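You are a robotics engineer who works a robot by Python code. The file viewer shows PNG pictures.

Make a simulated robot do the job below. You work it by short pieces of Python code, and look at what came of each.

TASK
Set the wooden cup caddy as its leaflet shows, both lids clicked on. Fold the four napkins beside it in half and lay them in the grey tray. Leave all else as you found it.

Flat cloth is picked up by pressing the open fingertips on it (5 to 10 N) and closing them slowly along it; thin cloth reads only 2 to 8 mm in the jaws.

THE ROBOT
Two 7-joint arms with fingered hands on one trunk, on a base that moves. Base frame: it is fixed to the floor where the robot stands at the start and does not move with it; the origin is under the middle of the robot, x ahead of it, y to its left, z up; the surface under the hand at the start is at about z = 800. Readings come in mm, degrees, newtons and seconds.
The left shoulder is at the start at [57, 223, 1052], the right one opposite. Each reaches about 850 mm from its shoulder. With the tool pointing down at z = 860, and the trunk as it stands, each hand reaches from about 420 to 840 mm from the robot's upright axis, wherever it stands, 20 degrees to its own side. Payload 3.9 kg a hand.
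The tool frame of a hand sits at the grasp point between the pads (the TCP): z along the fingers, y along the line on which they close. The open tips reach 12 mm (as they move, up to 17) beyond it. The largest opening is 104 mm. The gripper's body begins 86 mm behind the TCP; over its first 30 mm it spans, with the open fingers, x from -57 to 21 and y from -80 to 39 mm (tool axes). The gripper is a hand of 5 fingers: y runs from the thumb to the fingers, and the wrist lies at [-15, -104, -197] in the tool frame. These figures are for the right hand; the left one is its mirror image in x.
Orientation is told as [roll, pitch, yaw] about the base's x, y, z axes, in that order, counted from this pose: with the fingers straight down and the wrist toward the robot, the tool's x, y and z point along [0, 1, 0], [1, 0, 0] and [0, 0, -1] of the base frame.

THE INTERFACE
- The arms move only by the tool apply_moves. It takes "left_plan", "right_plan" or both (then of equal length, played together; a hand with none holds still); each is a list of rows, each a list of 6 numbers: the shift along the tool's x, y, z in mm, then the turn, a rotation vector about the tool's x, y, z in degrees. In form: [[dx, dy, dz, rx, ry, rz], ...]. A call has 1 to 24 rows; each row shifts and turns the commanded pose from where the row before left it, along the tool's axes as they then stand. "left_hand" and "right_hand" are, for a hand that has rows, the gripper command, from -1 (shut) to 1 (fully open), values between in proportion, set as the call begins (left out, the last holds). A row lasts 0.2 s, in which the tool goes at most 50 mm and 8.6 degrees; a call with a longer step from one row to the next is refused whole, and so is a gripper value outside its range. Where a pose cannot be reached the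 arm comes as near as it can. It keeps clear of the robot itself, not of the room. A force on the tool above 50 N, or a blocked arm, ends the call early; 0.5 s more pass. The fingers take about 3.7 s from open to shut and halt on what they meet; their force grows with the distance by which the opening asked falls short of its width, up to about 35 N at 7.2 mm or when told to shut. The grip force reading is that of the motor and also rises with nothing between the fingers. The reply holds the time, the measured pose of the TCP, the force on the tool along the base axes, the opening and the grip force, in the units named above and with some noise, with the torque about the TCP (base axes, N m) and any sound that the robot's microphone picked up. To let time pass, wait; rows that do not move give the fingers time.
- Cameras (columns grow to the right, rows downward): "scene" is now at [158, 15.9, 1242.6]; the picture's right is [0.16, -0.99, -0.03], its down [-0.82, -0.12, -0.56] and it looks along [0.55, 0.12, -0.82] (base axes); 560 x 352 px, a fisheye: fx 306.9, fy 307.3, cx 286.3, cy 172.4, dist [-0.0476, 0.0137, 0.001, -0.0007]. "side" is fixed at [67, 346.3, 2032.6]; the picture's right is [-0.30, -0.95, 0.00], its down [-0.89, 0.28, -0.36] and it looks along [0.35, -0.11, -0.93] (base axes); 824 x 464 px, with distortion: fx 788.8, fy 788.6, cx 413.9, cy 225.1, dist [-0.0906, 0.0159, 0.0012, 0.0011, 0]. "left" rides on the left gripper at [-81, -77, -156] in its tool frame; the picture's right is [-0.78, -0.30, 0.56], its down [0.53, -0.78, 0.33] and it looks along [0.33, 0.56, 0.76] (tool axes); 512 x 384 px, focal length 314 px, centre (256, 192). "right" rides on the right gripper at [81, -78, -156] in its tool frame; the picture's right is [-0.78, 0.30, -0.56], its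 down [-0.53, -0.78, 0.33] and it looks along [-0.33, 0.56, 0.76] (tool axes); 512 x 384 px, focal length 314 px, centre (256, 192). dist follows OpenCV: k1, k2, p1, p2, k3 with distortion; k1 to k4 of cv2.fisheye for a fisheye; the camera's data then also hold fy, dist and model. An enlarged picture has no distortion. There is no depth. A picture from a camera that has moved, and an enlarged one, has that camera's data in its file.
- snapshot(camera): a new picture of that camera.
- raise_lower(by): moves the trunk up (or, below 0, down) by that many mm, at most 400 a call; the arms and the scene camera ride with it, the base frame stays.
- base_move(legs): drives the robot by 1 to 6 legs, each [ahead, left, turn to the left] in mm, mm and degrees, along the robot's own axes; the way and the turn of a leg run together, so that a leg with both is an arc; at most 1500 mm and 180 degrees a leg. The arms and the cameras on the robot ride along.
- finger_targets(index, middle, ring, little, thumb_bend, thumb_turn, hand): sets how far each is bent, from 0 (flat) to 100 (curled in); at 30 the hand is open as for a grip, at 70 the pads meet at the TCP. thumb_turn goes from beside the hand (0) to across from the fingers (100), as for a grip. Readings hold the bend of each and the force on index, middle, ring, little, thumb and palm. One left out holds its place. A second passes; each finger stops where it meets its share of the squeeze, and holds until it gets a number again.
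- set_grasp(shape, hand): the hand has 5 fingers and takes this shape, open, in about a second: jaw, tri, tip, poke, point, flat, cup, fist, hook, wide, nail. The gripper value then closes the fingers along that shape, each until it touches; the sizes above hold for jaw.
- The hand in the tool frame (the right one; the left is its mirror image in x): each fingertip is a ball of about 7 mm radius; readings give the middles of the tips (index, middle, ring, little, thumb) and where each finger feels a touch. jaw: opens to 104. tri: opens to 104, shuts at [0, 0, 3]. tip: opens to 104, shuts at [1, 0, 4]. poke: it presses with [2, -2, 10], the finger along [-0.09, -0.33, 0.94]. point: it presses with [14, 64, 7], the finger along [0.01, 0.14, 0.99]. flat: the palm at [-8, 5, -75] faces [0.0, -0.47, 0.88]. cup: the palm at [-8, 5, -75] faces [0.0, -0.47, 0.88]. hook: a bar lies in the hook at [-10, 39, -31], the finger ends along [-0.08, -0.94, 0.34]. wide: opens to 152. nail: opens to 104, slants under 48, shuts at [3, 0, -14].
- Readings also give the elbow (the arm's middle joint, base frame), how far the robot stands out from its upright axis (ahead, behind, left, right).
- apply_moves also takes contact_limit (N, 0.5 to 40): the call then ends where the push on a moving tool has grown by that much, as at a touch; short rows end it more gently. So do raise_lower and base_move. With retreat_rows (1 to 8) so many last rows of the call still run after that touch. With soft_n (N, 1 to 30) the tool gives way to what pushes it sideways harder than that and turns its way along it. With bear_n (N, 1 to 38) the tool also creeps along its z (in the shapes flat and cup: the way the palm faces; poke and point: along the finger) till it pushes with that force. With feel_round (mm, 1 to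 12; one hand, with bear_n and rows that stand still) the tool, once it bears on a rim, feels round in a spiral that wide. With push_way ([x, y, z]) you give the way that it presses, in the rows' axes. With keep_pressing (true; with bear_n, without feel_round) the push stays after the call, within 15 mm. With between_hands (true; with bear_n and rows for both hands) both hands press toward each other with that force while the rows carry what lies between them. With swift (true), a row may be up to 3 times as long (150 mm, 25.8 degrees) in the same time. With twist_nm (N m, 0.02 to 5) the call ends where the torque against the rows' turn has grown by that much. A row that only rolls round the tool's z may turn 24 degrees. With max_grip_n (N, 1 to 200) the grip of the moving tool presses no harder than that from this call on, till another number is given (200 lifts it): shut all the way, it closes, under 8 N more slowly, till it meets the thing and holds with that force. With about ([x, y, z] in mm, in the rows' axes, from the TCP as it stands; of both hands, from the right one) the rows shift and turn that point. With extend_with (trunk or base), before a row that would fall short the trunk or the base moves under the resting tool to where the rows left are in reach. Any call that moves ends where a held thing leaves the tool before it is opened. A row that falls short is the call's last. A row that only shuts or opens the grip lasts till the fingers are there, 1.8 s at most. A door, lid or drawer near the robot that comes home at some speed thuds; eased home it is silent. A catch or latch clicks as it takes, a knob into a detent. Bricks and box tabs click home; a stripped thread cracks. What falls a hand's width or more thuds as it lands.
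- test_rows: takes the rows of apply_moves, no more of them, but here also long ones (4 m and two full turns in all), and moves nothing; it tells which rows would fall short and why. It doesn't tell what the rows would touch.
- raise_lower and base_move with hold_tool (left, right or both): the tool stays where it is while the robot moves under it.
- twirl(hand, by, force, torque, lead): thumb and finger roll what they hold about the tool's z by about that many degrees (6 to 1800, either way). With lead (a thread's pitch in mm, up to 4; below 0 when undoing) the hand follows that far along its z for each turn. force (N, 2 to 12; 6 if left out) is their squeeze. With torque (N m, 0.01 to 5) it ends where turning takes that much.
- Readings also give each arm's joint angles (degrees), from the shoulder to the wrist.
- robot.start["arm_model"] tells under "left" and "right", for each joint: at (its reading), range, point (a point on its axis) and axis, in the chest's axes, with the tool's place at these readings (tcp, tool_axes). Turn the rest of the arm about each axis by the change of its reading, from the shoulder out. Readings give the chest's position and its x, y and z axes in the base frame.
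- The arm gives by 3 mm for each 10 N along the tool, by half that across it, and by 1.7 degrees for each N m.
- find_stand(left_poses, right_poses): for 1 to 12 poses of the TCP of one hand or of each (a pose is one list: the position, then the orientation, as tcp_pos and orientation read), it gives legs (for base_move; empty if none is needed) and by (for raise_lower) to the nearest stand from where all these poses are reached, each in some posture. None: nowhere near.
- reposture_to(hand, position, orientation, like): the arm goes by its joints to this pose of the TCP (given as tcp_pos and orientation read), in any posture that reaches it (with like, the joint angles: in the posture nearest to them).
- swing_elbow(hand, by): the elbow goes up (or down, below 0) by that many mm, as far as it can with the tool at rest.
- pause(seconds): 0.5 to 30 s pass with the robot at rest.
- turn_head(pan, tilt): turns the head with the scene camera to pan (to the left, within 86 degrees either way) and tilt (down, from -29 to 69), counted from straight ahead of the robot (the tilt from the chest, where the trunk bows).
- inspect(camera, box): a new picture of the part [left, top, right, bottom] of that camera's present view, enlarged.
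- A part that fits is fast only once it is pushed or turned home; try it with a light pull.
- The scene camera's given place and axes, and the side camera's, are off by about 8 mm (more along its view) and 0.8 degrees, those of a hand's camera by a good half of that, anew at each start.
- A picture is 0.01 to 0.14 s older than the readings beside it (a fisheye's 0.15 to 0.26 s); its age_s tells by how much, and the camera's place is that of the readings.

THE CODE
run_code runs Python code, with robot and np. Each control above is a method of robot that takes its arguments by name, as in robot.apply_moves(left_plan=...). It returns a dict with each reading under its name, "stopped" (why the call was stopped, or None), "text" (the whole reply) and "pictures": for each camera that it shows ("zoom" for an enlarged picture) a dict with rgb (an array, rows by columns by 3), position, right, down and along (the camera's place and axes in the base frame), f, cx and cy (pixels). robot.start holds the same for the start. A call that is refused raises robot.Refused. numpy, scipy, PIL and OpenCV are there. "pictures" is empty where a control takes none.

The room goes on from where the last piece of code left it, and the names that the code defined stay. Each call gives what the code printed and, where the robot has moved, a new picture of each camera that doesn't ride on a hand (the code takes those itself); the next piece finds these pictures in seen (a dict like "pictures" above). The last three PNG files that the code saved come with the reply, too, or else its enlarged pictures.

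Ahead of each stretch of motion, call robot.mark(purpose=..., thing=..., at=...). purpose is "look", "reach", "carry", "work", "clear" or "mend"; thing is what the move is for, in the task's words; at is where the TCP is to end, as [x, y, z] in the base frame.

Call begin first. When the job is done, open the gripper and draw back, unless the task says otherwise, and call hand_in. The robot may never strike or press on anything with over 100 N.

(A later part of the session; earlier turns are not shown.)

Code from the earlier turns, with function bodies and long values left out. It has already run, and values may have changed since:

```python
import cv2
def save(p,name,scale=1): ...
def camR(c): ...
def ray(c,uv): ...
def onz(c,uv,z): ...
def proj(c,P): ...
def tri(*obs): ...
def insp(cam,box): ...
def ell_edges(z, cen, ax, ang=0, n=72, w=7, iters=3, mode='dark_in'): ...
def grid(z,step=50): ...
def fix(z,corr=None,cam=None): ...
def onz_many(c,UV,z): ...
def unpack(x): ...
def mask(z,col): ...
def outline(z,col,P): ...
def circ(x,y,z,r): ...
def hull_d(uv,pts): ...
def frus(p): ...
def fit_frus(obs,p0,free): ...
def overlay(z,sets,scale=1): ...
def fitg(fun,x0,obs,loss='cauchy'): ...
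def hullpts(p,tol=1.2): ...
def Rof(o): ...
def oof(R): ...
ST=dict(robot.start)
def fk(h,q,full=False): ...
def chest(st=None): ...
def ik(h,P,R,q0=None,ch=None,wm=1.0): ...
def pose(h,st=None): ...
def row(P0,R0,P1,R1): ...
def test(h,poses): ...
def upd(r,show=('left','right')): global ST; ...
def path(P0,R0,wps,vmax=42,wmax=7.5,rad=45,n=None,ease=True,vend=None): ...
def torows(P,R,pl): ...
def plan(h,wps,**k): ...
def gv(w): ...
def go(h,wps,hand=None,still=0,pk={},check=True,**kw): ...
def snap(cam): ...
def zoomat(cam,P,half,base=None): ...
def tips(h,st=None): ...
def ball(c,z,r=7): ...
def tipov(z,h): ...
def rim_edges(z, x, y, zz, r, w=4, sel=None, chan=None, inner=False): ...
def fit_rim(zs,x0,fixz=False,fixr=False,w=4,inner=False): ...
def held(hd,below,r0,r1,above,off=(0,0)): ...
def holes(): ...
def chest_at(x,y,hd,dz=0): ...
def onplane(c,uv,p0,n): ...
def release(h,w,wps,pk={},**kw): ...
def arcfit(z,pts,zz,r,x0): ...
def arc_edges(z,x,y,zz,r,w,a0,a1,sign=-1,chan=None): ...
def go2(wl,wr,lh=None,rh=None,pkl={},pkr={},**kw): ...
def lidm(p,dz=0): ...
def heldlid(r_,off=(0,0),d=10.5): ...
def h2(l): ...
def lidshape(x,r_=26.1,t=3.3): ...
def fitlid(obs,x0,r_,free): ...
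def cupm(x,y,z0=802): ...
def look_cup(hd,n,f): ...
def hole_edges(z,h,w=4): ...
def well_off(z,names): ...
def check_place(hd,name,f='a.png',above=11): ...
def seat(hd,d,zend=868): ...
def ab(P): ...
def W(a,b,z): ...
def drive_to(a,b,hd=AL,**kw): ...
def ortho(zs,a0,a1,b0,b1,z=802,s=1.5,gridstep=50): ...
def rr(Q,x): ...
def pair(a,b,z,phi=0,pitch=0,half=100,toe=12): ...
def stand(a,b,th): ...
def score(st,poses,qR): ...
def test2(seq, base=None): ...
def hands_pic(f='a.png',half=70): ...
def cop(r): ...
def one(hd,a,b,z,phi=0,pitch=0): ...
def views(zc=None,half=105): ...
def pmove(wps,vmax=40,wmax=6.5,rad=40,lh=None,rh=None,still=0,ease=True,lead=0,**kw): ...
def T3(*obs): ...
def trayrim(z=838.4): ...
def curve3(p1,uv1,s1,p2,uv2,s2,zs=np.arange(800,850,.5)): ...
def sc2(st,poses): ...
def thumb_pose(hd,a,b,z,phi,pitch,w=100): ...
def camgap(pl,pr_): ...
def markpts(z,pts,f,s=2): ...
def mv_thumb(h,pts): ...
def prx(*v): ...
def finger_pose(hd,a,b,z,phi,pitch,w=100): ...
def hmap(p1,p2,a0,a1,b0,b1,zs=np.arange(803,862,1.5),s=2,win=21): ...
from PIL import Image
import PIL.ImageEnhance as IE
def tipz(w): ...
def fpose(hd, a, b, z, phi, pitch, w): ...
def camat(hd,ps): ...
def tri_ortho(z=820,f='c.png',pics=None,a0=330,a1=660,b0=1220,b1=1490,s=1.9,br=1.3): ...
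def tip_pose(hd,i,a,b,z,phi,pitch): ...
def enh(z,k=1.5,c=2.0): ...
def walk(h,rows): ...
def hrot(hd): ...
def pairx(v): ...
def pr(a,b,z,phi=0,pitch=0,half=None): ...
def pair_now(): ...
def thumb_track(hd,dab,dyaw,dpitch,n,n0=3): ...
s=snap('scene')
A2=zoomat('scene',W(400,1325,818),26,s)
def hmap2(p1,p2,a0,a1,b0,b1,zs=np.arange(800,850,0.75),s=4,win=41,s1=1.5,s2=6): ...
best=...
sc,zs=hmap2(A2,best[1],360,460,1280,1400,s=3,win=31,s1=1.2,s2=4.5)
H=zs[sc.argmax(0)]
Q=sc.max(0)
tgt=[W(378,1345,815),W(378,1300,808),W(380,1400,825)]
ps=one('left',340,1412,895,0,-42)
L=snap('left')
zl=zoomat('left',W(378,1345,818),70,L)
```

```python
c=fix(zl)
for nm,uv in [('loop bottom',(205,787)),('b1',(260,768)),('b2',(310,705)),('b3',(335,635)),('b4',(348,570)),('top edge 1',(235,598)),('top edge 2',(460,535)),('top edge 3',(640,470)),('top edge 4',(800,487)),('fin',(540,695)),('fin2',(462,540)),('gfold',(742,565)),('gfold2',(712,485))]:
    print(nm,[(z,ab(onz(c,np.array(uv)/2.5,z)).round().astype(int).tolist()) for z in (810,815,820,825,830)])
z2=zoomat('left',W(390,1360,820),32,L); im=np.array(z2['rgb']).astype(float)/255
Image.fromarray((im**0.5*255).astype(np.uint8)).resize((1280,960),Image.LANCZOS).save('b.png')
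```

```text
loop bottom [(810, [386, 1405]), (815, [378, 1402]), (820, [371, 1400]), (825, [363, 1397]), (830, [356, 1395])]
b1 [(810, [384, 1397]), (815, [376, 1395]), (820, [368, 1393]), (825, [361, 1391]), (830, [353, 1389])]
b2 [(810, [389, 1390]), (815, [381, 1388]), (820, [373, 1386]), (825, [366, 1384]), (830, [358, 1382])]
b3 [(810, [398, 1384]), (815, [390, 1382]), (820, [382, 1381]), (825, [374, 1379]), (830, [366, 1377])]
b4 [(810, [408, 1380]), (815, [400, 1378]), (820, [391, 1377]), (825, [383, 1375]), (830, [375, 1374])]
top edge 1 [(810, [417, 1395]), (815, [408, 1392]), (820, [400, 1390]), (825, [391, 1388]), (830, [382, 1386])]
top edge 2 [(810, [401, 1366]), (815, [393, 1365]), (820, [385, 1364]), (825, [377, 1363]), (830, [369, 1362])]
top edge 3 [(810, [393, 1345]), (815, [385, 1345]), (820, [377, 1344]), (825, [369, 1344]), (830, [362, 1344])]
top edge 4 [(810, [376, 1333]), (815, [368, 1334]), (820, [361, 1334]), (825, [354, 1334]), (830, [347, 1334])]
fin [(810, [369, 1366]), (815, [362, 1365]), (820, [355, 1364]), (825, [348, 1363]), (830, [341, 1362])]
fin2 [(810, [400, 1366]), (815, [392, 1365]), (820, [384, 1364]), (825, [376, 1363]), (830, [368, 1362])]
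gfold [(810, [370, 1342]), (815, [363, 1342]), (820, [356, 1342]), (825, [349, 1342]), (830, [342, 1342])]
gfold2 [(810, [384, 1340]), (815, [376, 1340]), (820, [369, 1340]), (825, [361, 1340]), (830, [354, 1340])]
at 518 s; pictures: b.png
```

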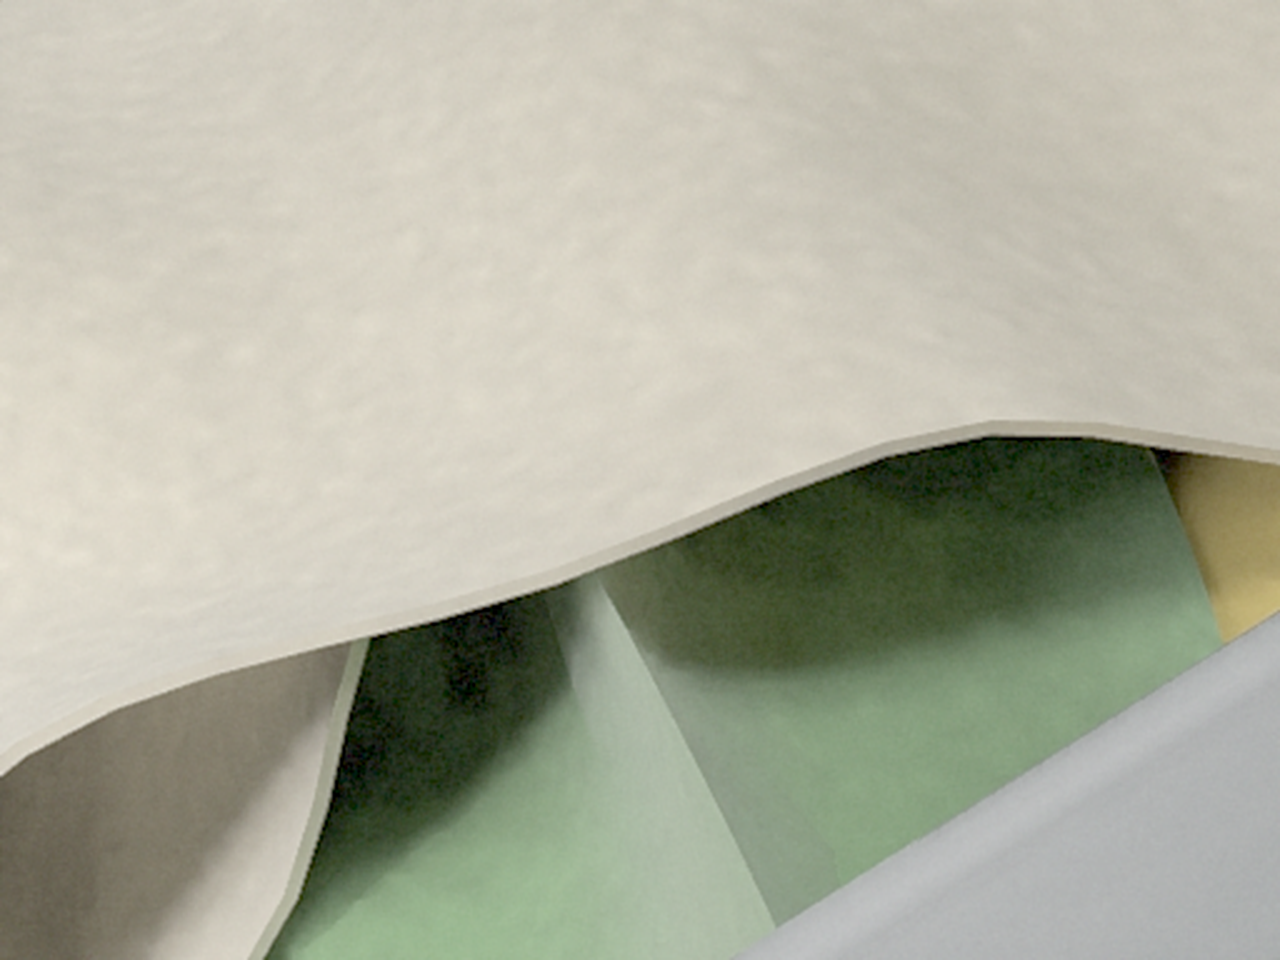

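```python
tgt=[W(385,1340,818),W(378,1300,808),W(380,1400,825)]
for ph,pi,P in [(-10,-45,(320,1450,868)),(-15,-45,(335,1450,868)),(-15,-48,(335,1445,875)),(-20,-48,(345,1440,876))]:
    ps=one('left',*P,ph,pi); c=camat('left',ps); d=c['position']-W(372,1347,828)
    t=np.array(ST['left_fingertips'])@ps[1].T+ps[0]
    print(ph,pi,np.r_[ab(c['position']),c['position'][2]].round(),'elev',np.degrees(np.arctan2(d[2],abs(ab(d)[0]))).round(),proj(c,tgt).round().tolist(),'thumb',np.r_[ab(t[4]),t[4,2]].round(),'idx',np.r_[ab(t[0]),t[0,2]].round(),test('left',[ps])[:22])
```

```text
-10 -45 [ 140. 1407.  918.] elev 21.0 [[405.0, 180.0], [460.0, 157.0], [341.0, 223.0]] thumb [ 289. 1460.  832.] idx [ 353. 1434.  897.] every row is in reach

-15 -45 [ 151. 1423.  918.] elev 22.0 [[403.0, 185.0], [457.0, 161.0], [340.0, 231.0]] thumb [ 305. 1463.  832.] idx [ 367. 1431.  897.] every row is in reach

-15 -48 [ 149. 1418.  916.] elev 22.0 [[408.0, 201.0], [463.0, 178.0], [343.0, 246.0]] thumb [ 307. 1457.  838.] idx [ 365. 1427.  906.] every row is in reach

-20 -48 [ 157. 1430.  917.] elev 23.0 [[400.0, 210.0], [453.0, 186.0], [338.0, 256.0]] thumb [ 318. 1454.  839.] idx [ 374. 1419.  907.] every row is in reach
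at 518 s; pictures: scene, side
```

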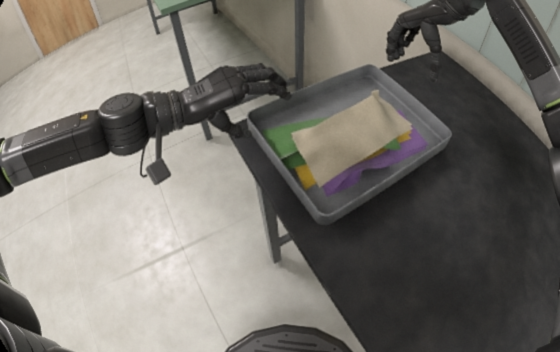

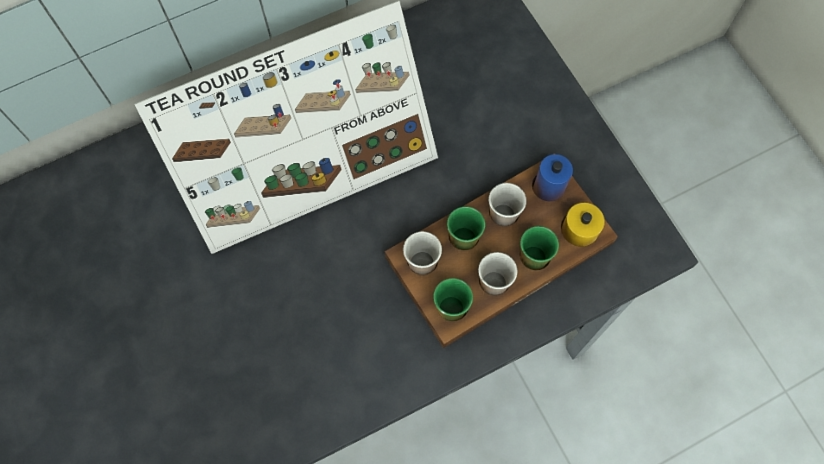

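```python
ps=one('left',320,1452,872,-10,-45)
robot.mark(purpose='look',thing='beige napkin',at=[float(x) for x in ps[0]])
r=go('left',[ps],pk=dict(vmax=20))
L=snap('left'); zl=zoomat('left',W(378,1352,822),60,L)
IE.Brightness(Image.fromarray(zl['rgb']).resize((1280,960),Image.LANCZOS)).enhance(1.3).save('a.png')
acc=[np.array(zoomat('left',W(376,1352,822),32,L)['rgb']).astype(float) for i in range(6)]; z2=zoomat('left',W(376,1352,822),32,L)
im=np.mean(acc,0)/255
Image.fromarray((im**0.5*255).astype(np.uint8)).resize((1280,960),Image.LANCZOS).save('b.png')
```

```text
t=519.8 stopped=None
 left: pos [70.5, 1485.6, 872.0] ori [5.1, -44.9, -7.7] F [0.5, 0.1, -0.3] w 80.4 gf 0.0 ff [0.0, 0.0, 0.0, 0.1, 0.0, 0.0]
   q [85.6, 64.7, -92.7, 102.9, -0.1, 26.3, 71.9] elbow [-405.0, 1378.0, 1014.0]
  left joints allow a turn about the tool's z of: [280.0, -180.0]
at 520 s; pictures: scene, side, a.png, b.png
```

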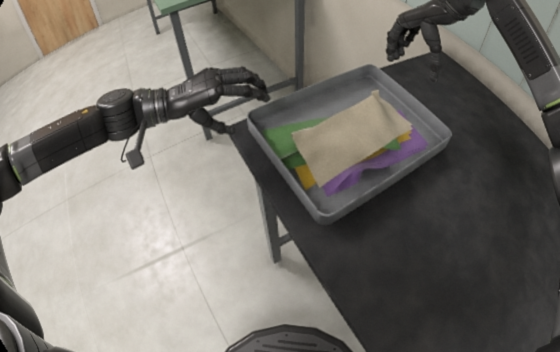

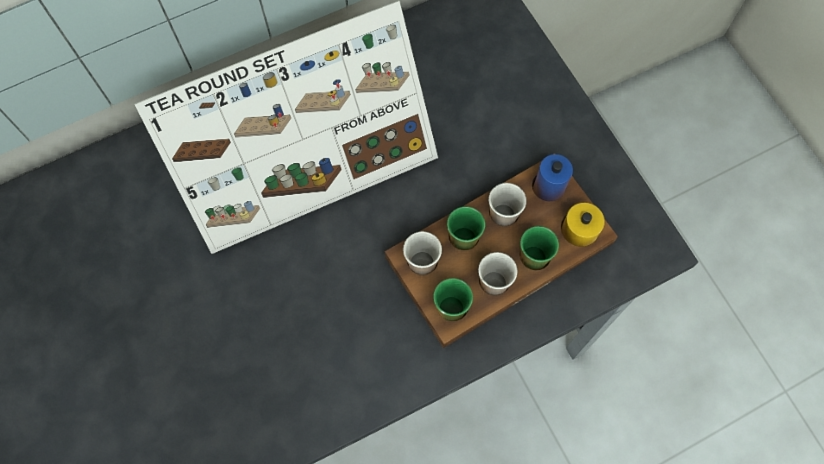

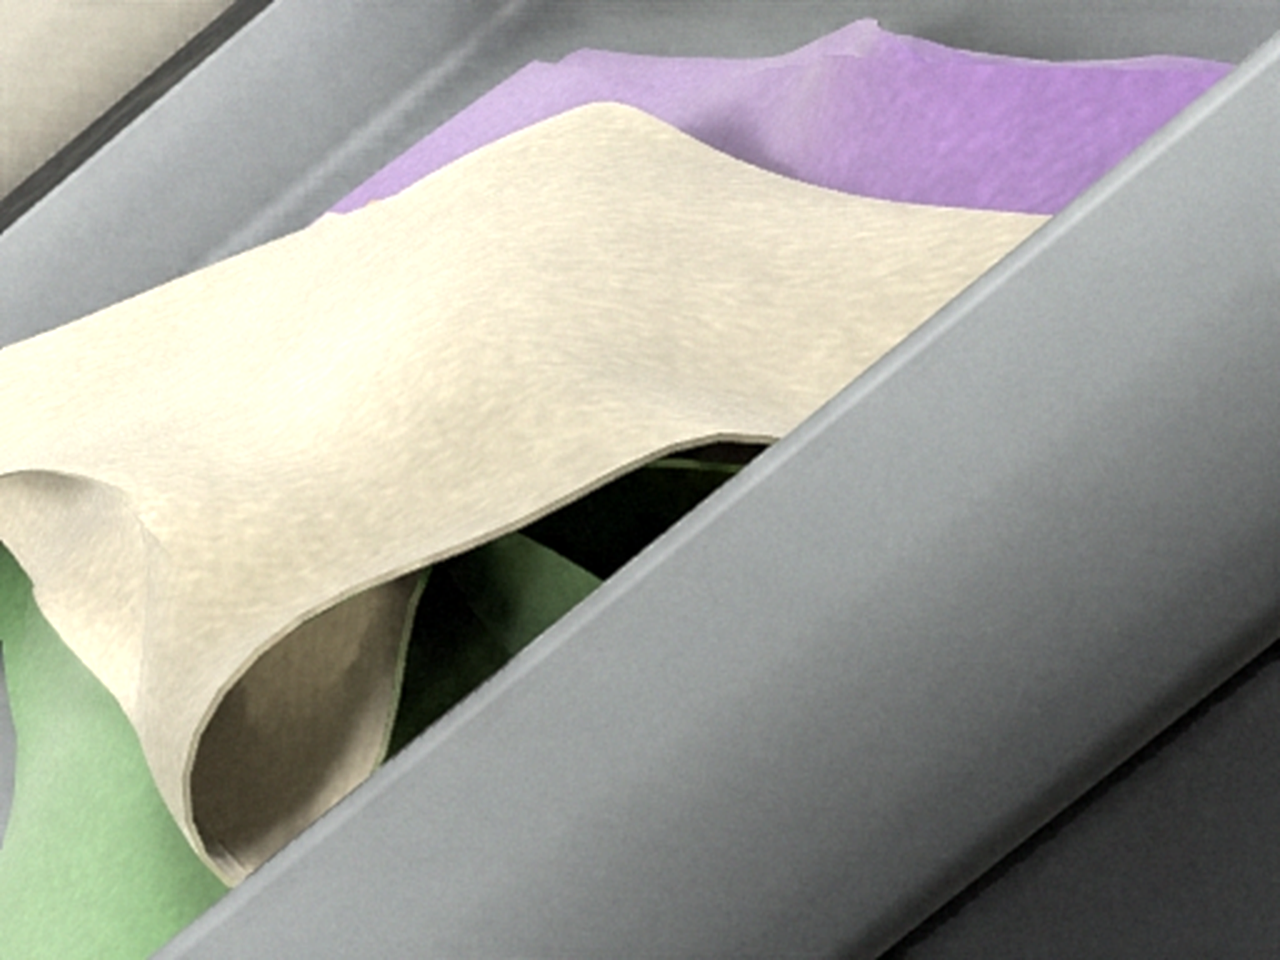

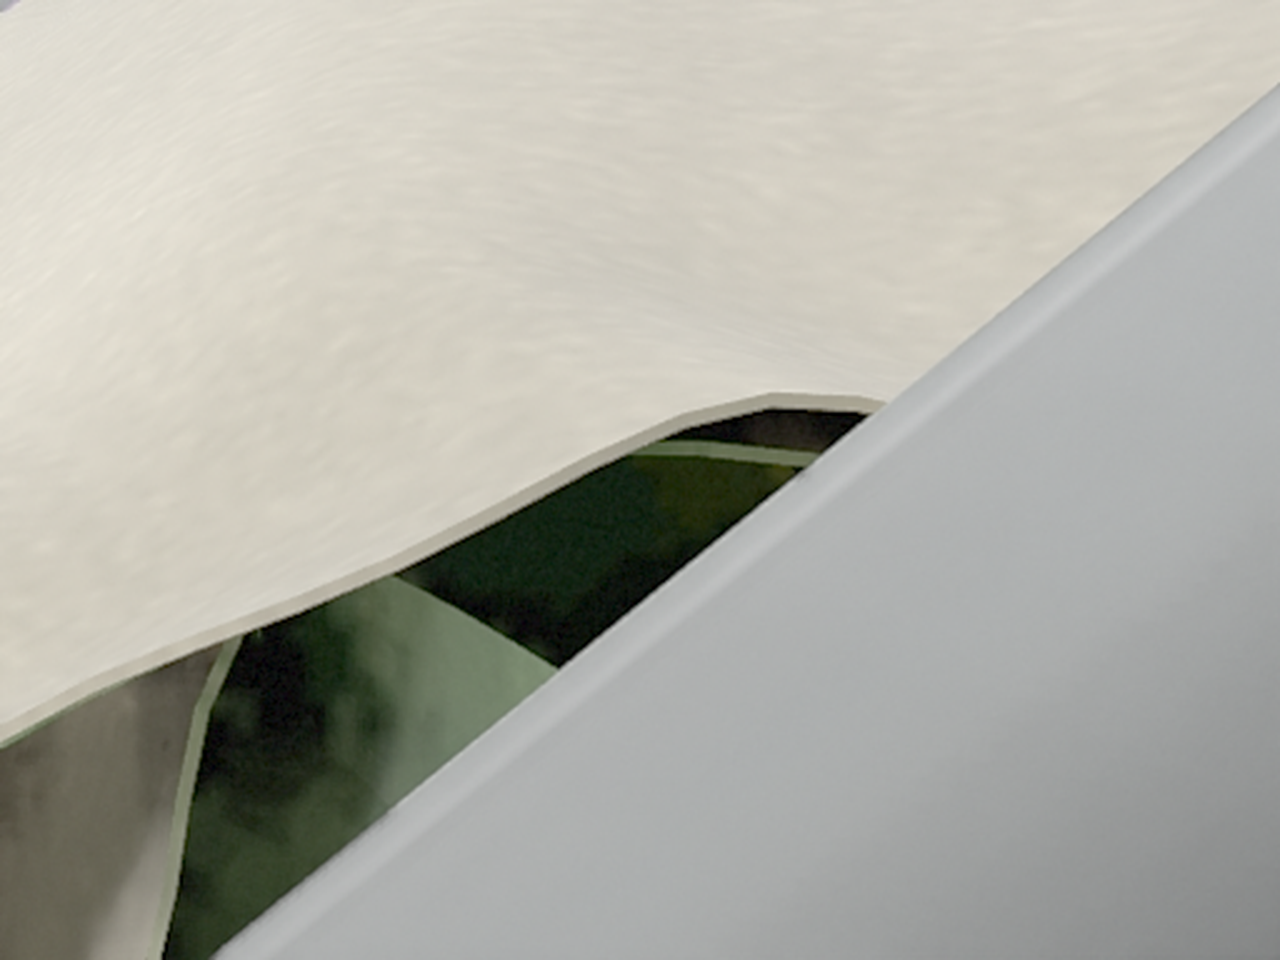

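```python
c=fix(z2)
for nm,uv in [('low a',(632,450)),('low b',(720,452)),('low c',(805,461)),('top a',(680,420)),('top b',(770,400)),('top c',(880,407)),('rise top',(235,640)),('rise',(200,715))]:
    d=ray(c,np.array(uv)/2.5); o=np.array(c['position']); out=[]
    for a in (370,376,385,395,405):
        P=o+(a-ab(o)[0])/ab(d)[0]*d; out.append(np.r_[ab(P),P[2]].round().astype(int).tolist())
    print(nm,out)
s=snap('scene'); Z=zoomat('scene',W(490,1355,820),85,s); R_=snap('right')
tri_ortho(812,pics=[Z,R_],a0=290,a1=690,b0=1190,b1=1530,s=1.8,br=1.2)
```

```text
low a [[370, 1353, 827], [376, 1351, 824], [385, 1349, 821], [395, 1347, 817], [405, 1344, 813]]
low b [[370, 1349, 824], [376, 1348, 821], [385, 1346, 818], [395, 1343, 814], [405, 1340, 809]]
low c [[370, 1347, 821], [376, 1345, 818], [385, 1342, 814], [395, 1340, 810], [405, 1337, 806]]
top a [[370, 1350, 826], [376, 1348, 824], [385, 1346, 820], [395, 1344, 816], [405, 1341, 812]]
top b [[370, 1346, 824], [376, 1344, 822], [385, 1342, 818], [395, 1339, 814], [405, 1336, 810]]
top c [[370, 1342, 820], [376, 1340, 818], [385, 1338, 814], [395, 1335, 810], [405, 1332, 806]]
rise top [[370, 1374, 832], [376, 1373, 830], [385, 1371, 826], [395, 1370, 823], [405, 1368, 819]]
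rise [[370, 1377, 830], [376, 1377, 828], [385, 1375, 824], [395, 1374, 821], [405, 1372, 817]]
at 520 s; pictures: c.png
```

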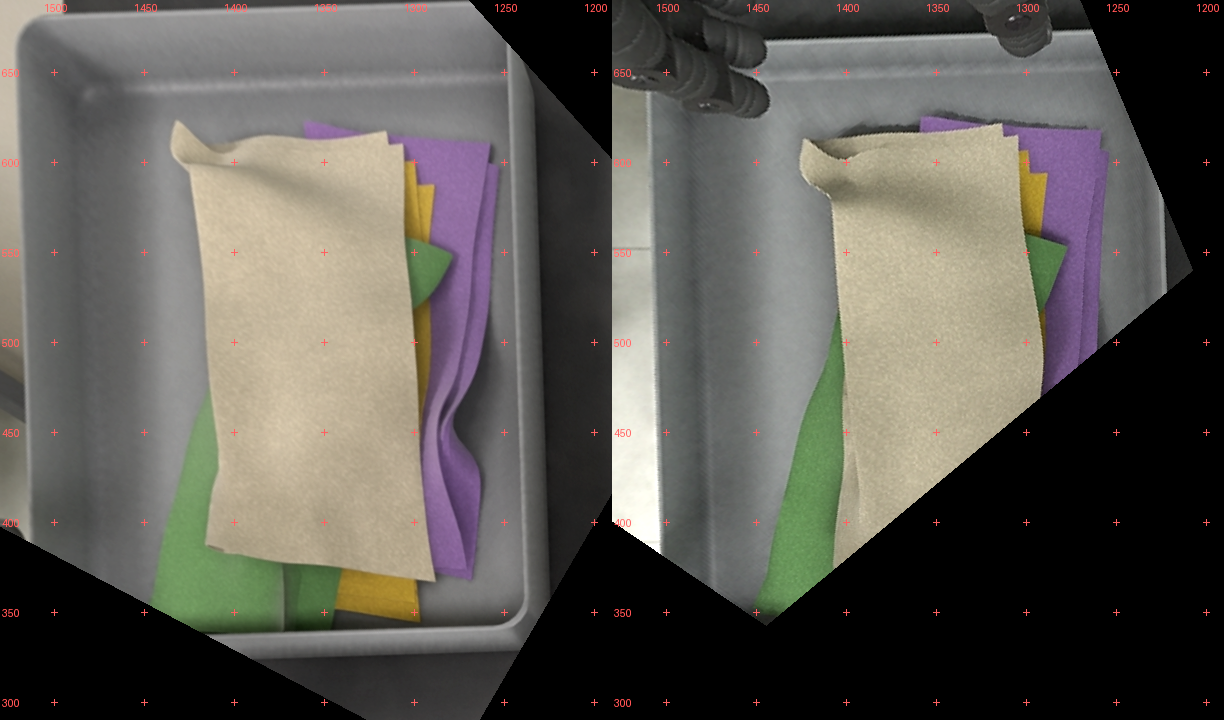

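```python
pl_=one('left',235,1440,965,20,-25); pr_=one('right',560,1130,1000,55,0)
print(test2([{'left':pl_,'right':pr_}]))
robot.mark(purpose='clear',thing='grey tray',at=[float(x) for x in pr_[0]])
r=go2([pl_],[pr_],lh=1,rh=1,pkl=dict(vmax=35),pkr=dict(vmax=35))
r=robot.pause(seconds=1)
s=snap('scene'); Z=zoomat('scene',W(490,1355,820),85,s); save(Z,'a.png',2)
sd=snap('side'); C=insp('side',[360,130,650,360]); Image.fromarray(C['rgb']).save('b.png')
```

```text
every row is in reach
t=524.6 stopped=None
 left: pos [-11.1, 1459.6, 964.9] ori [1.9, -24.8, 24.6] F [0.2, 0.4, -0.3] w 98.6 gf 0.0 ff [0.1, 0.1, 0.1, 0.0, 0.1, 0.0]
   q [44.8, 15.7, 13.0, 132.4, -126.2, 108.6, 172.6] elbow [-212.0, 1327.0, 807.0]
 right: pos [363.2, 1207.5, 999.3] ori [0.0, -0.1, 69.6] F [-0.4, 0.4, -0.1] w 95.3 gf 0.1 ff [0.0, 0.1, 0.0, 0.0, 0.0, 0.0]
   q [86.8, 63.2, -41.0, 130.5, 78.6, -101.1, 50.9] elbow [499.0, 906.0, 1032.0]
  left joints allow a turn about the tool's z of: [360.0, 0.0]
  right joints allow a turn about the tool's z of: [140.0, -210.0]
at 527 s; pictures: scene, side, a.png, b.png
```

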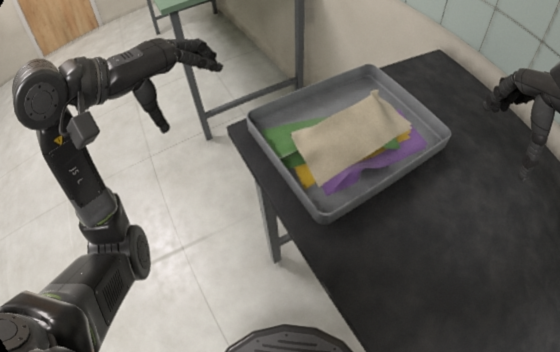

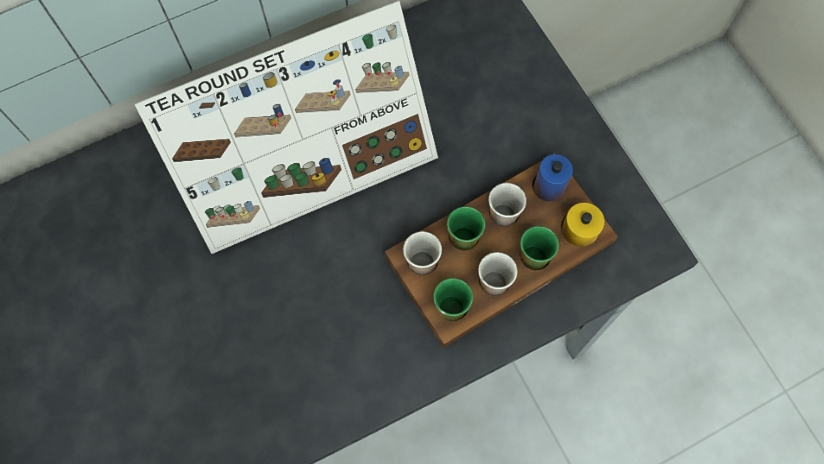

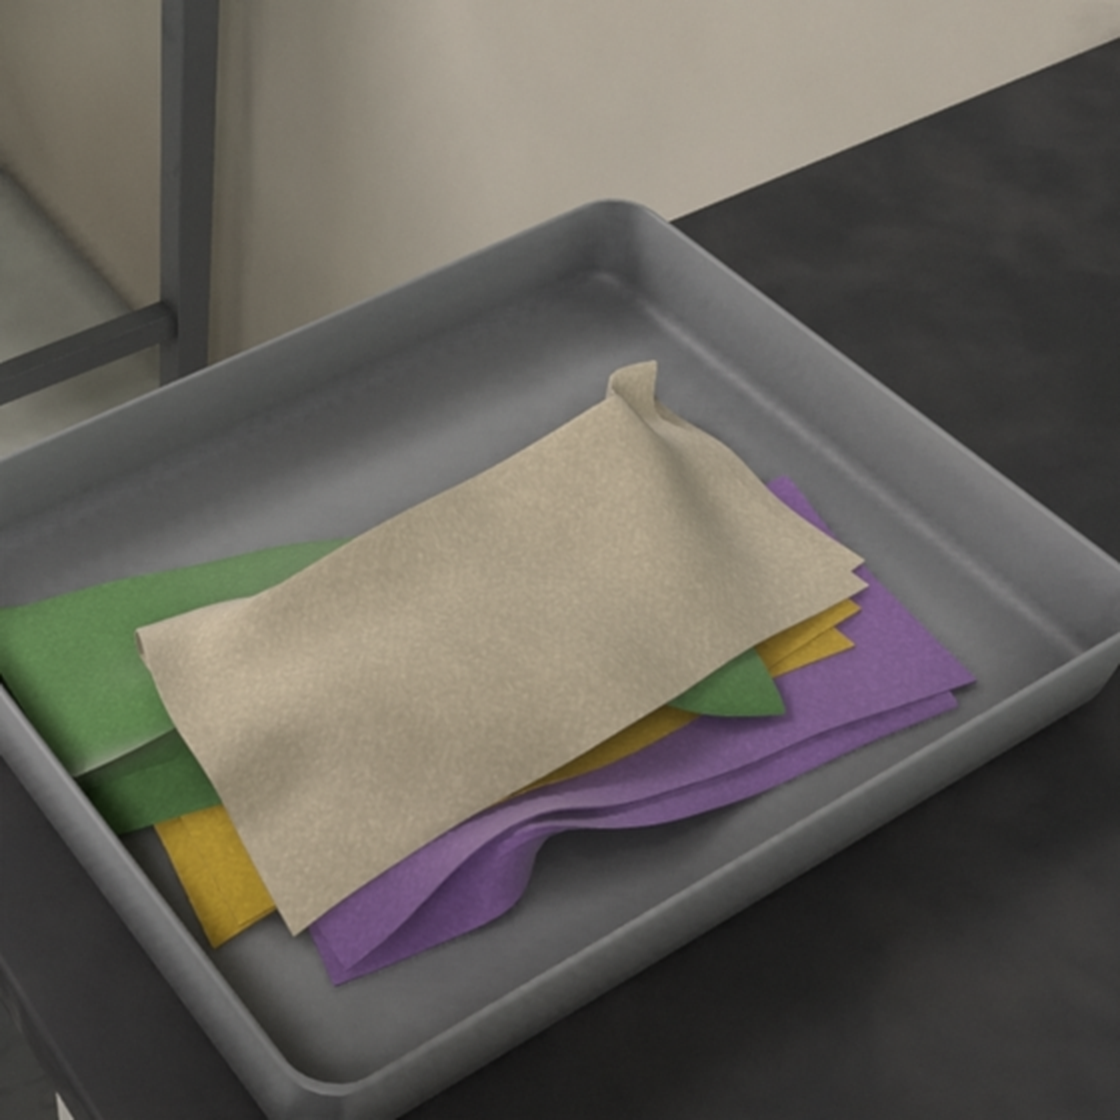

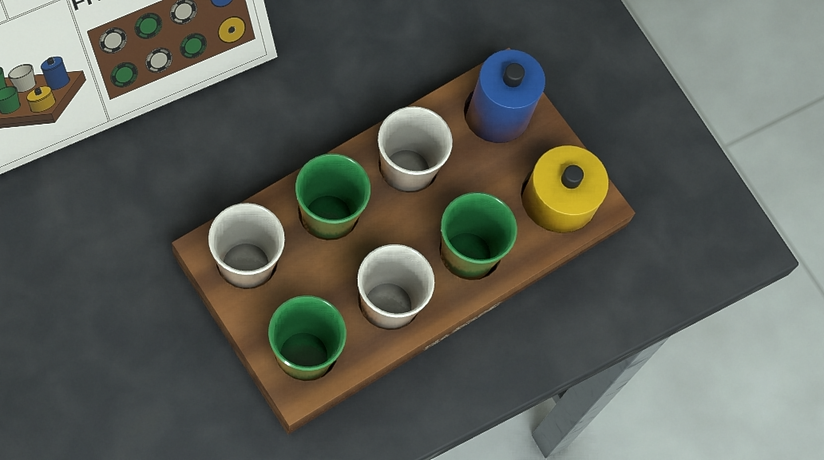

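Request:
hand_in()

```text
Handed in.
```

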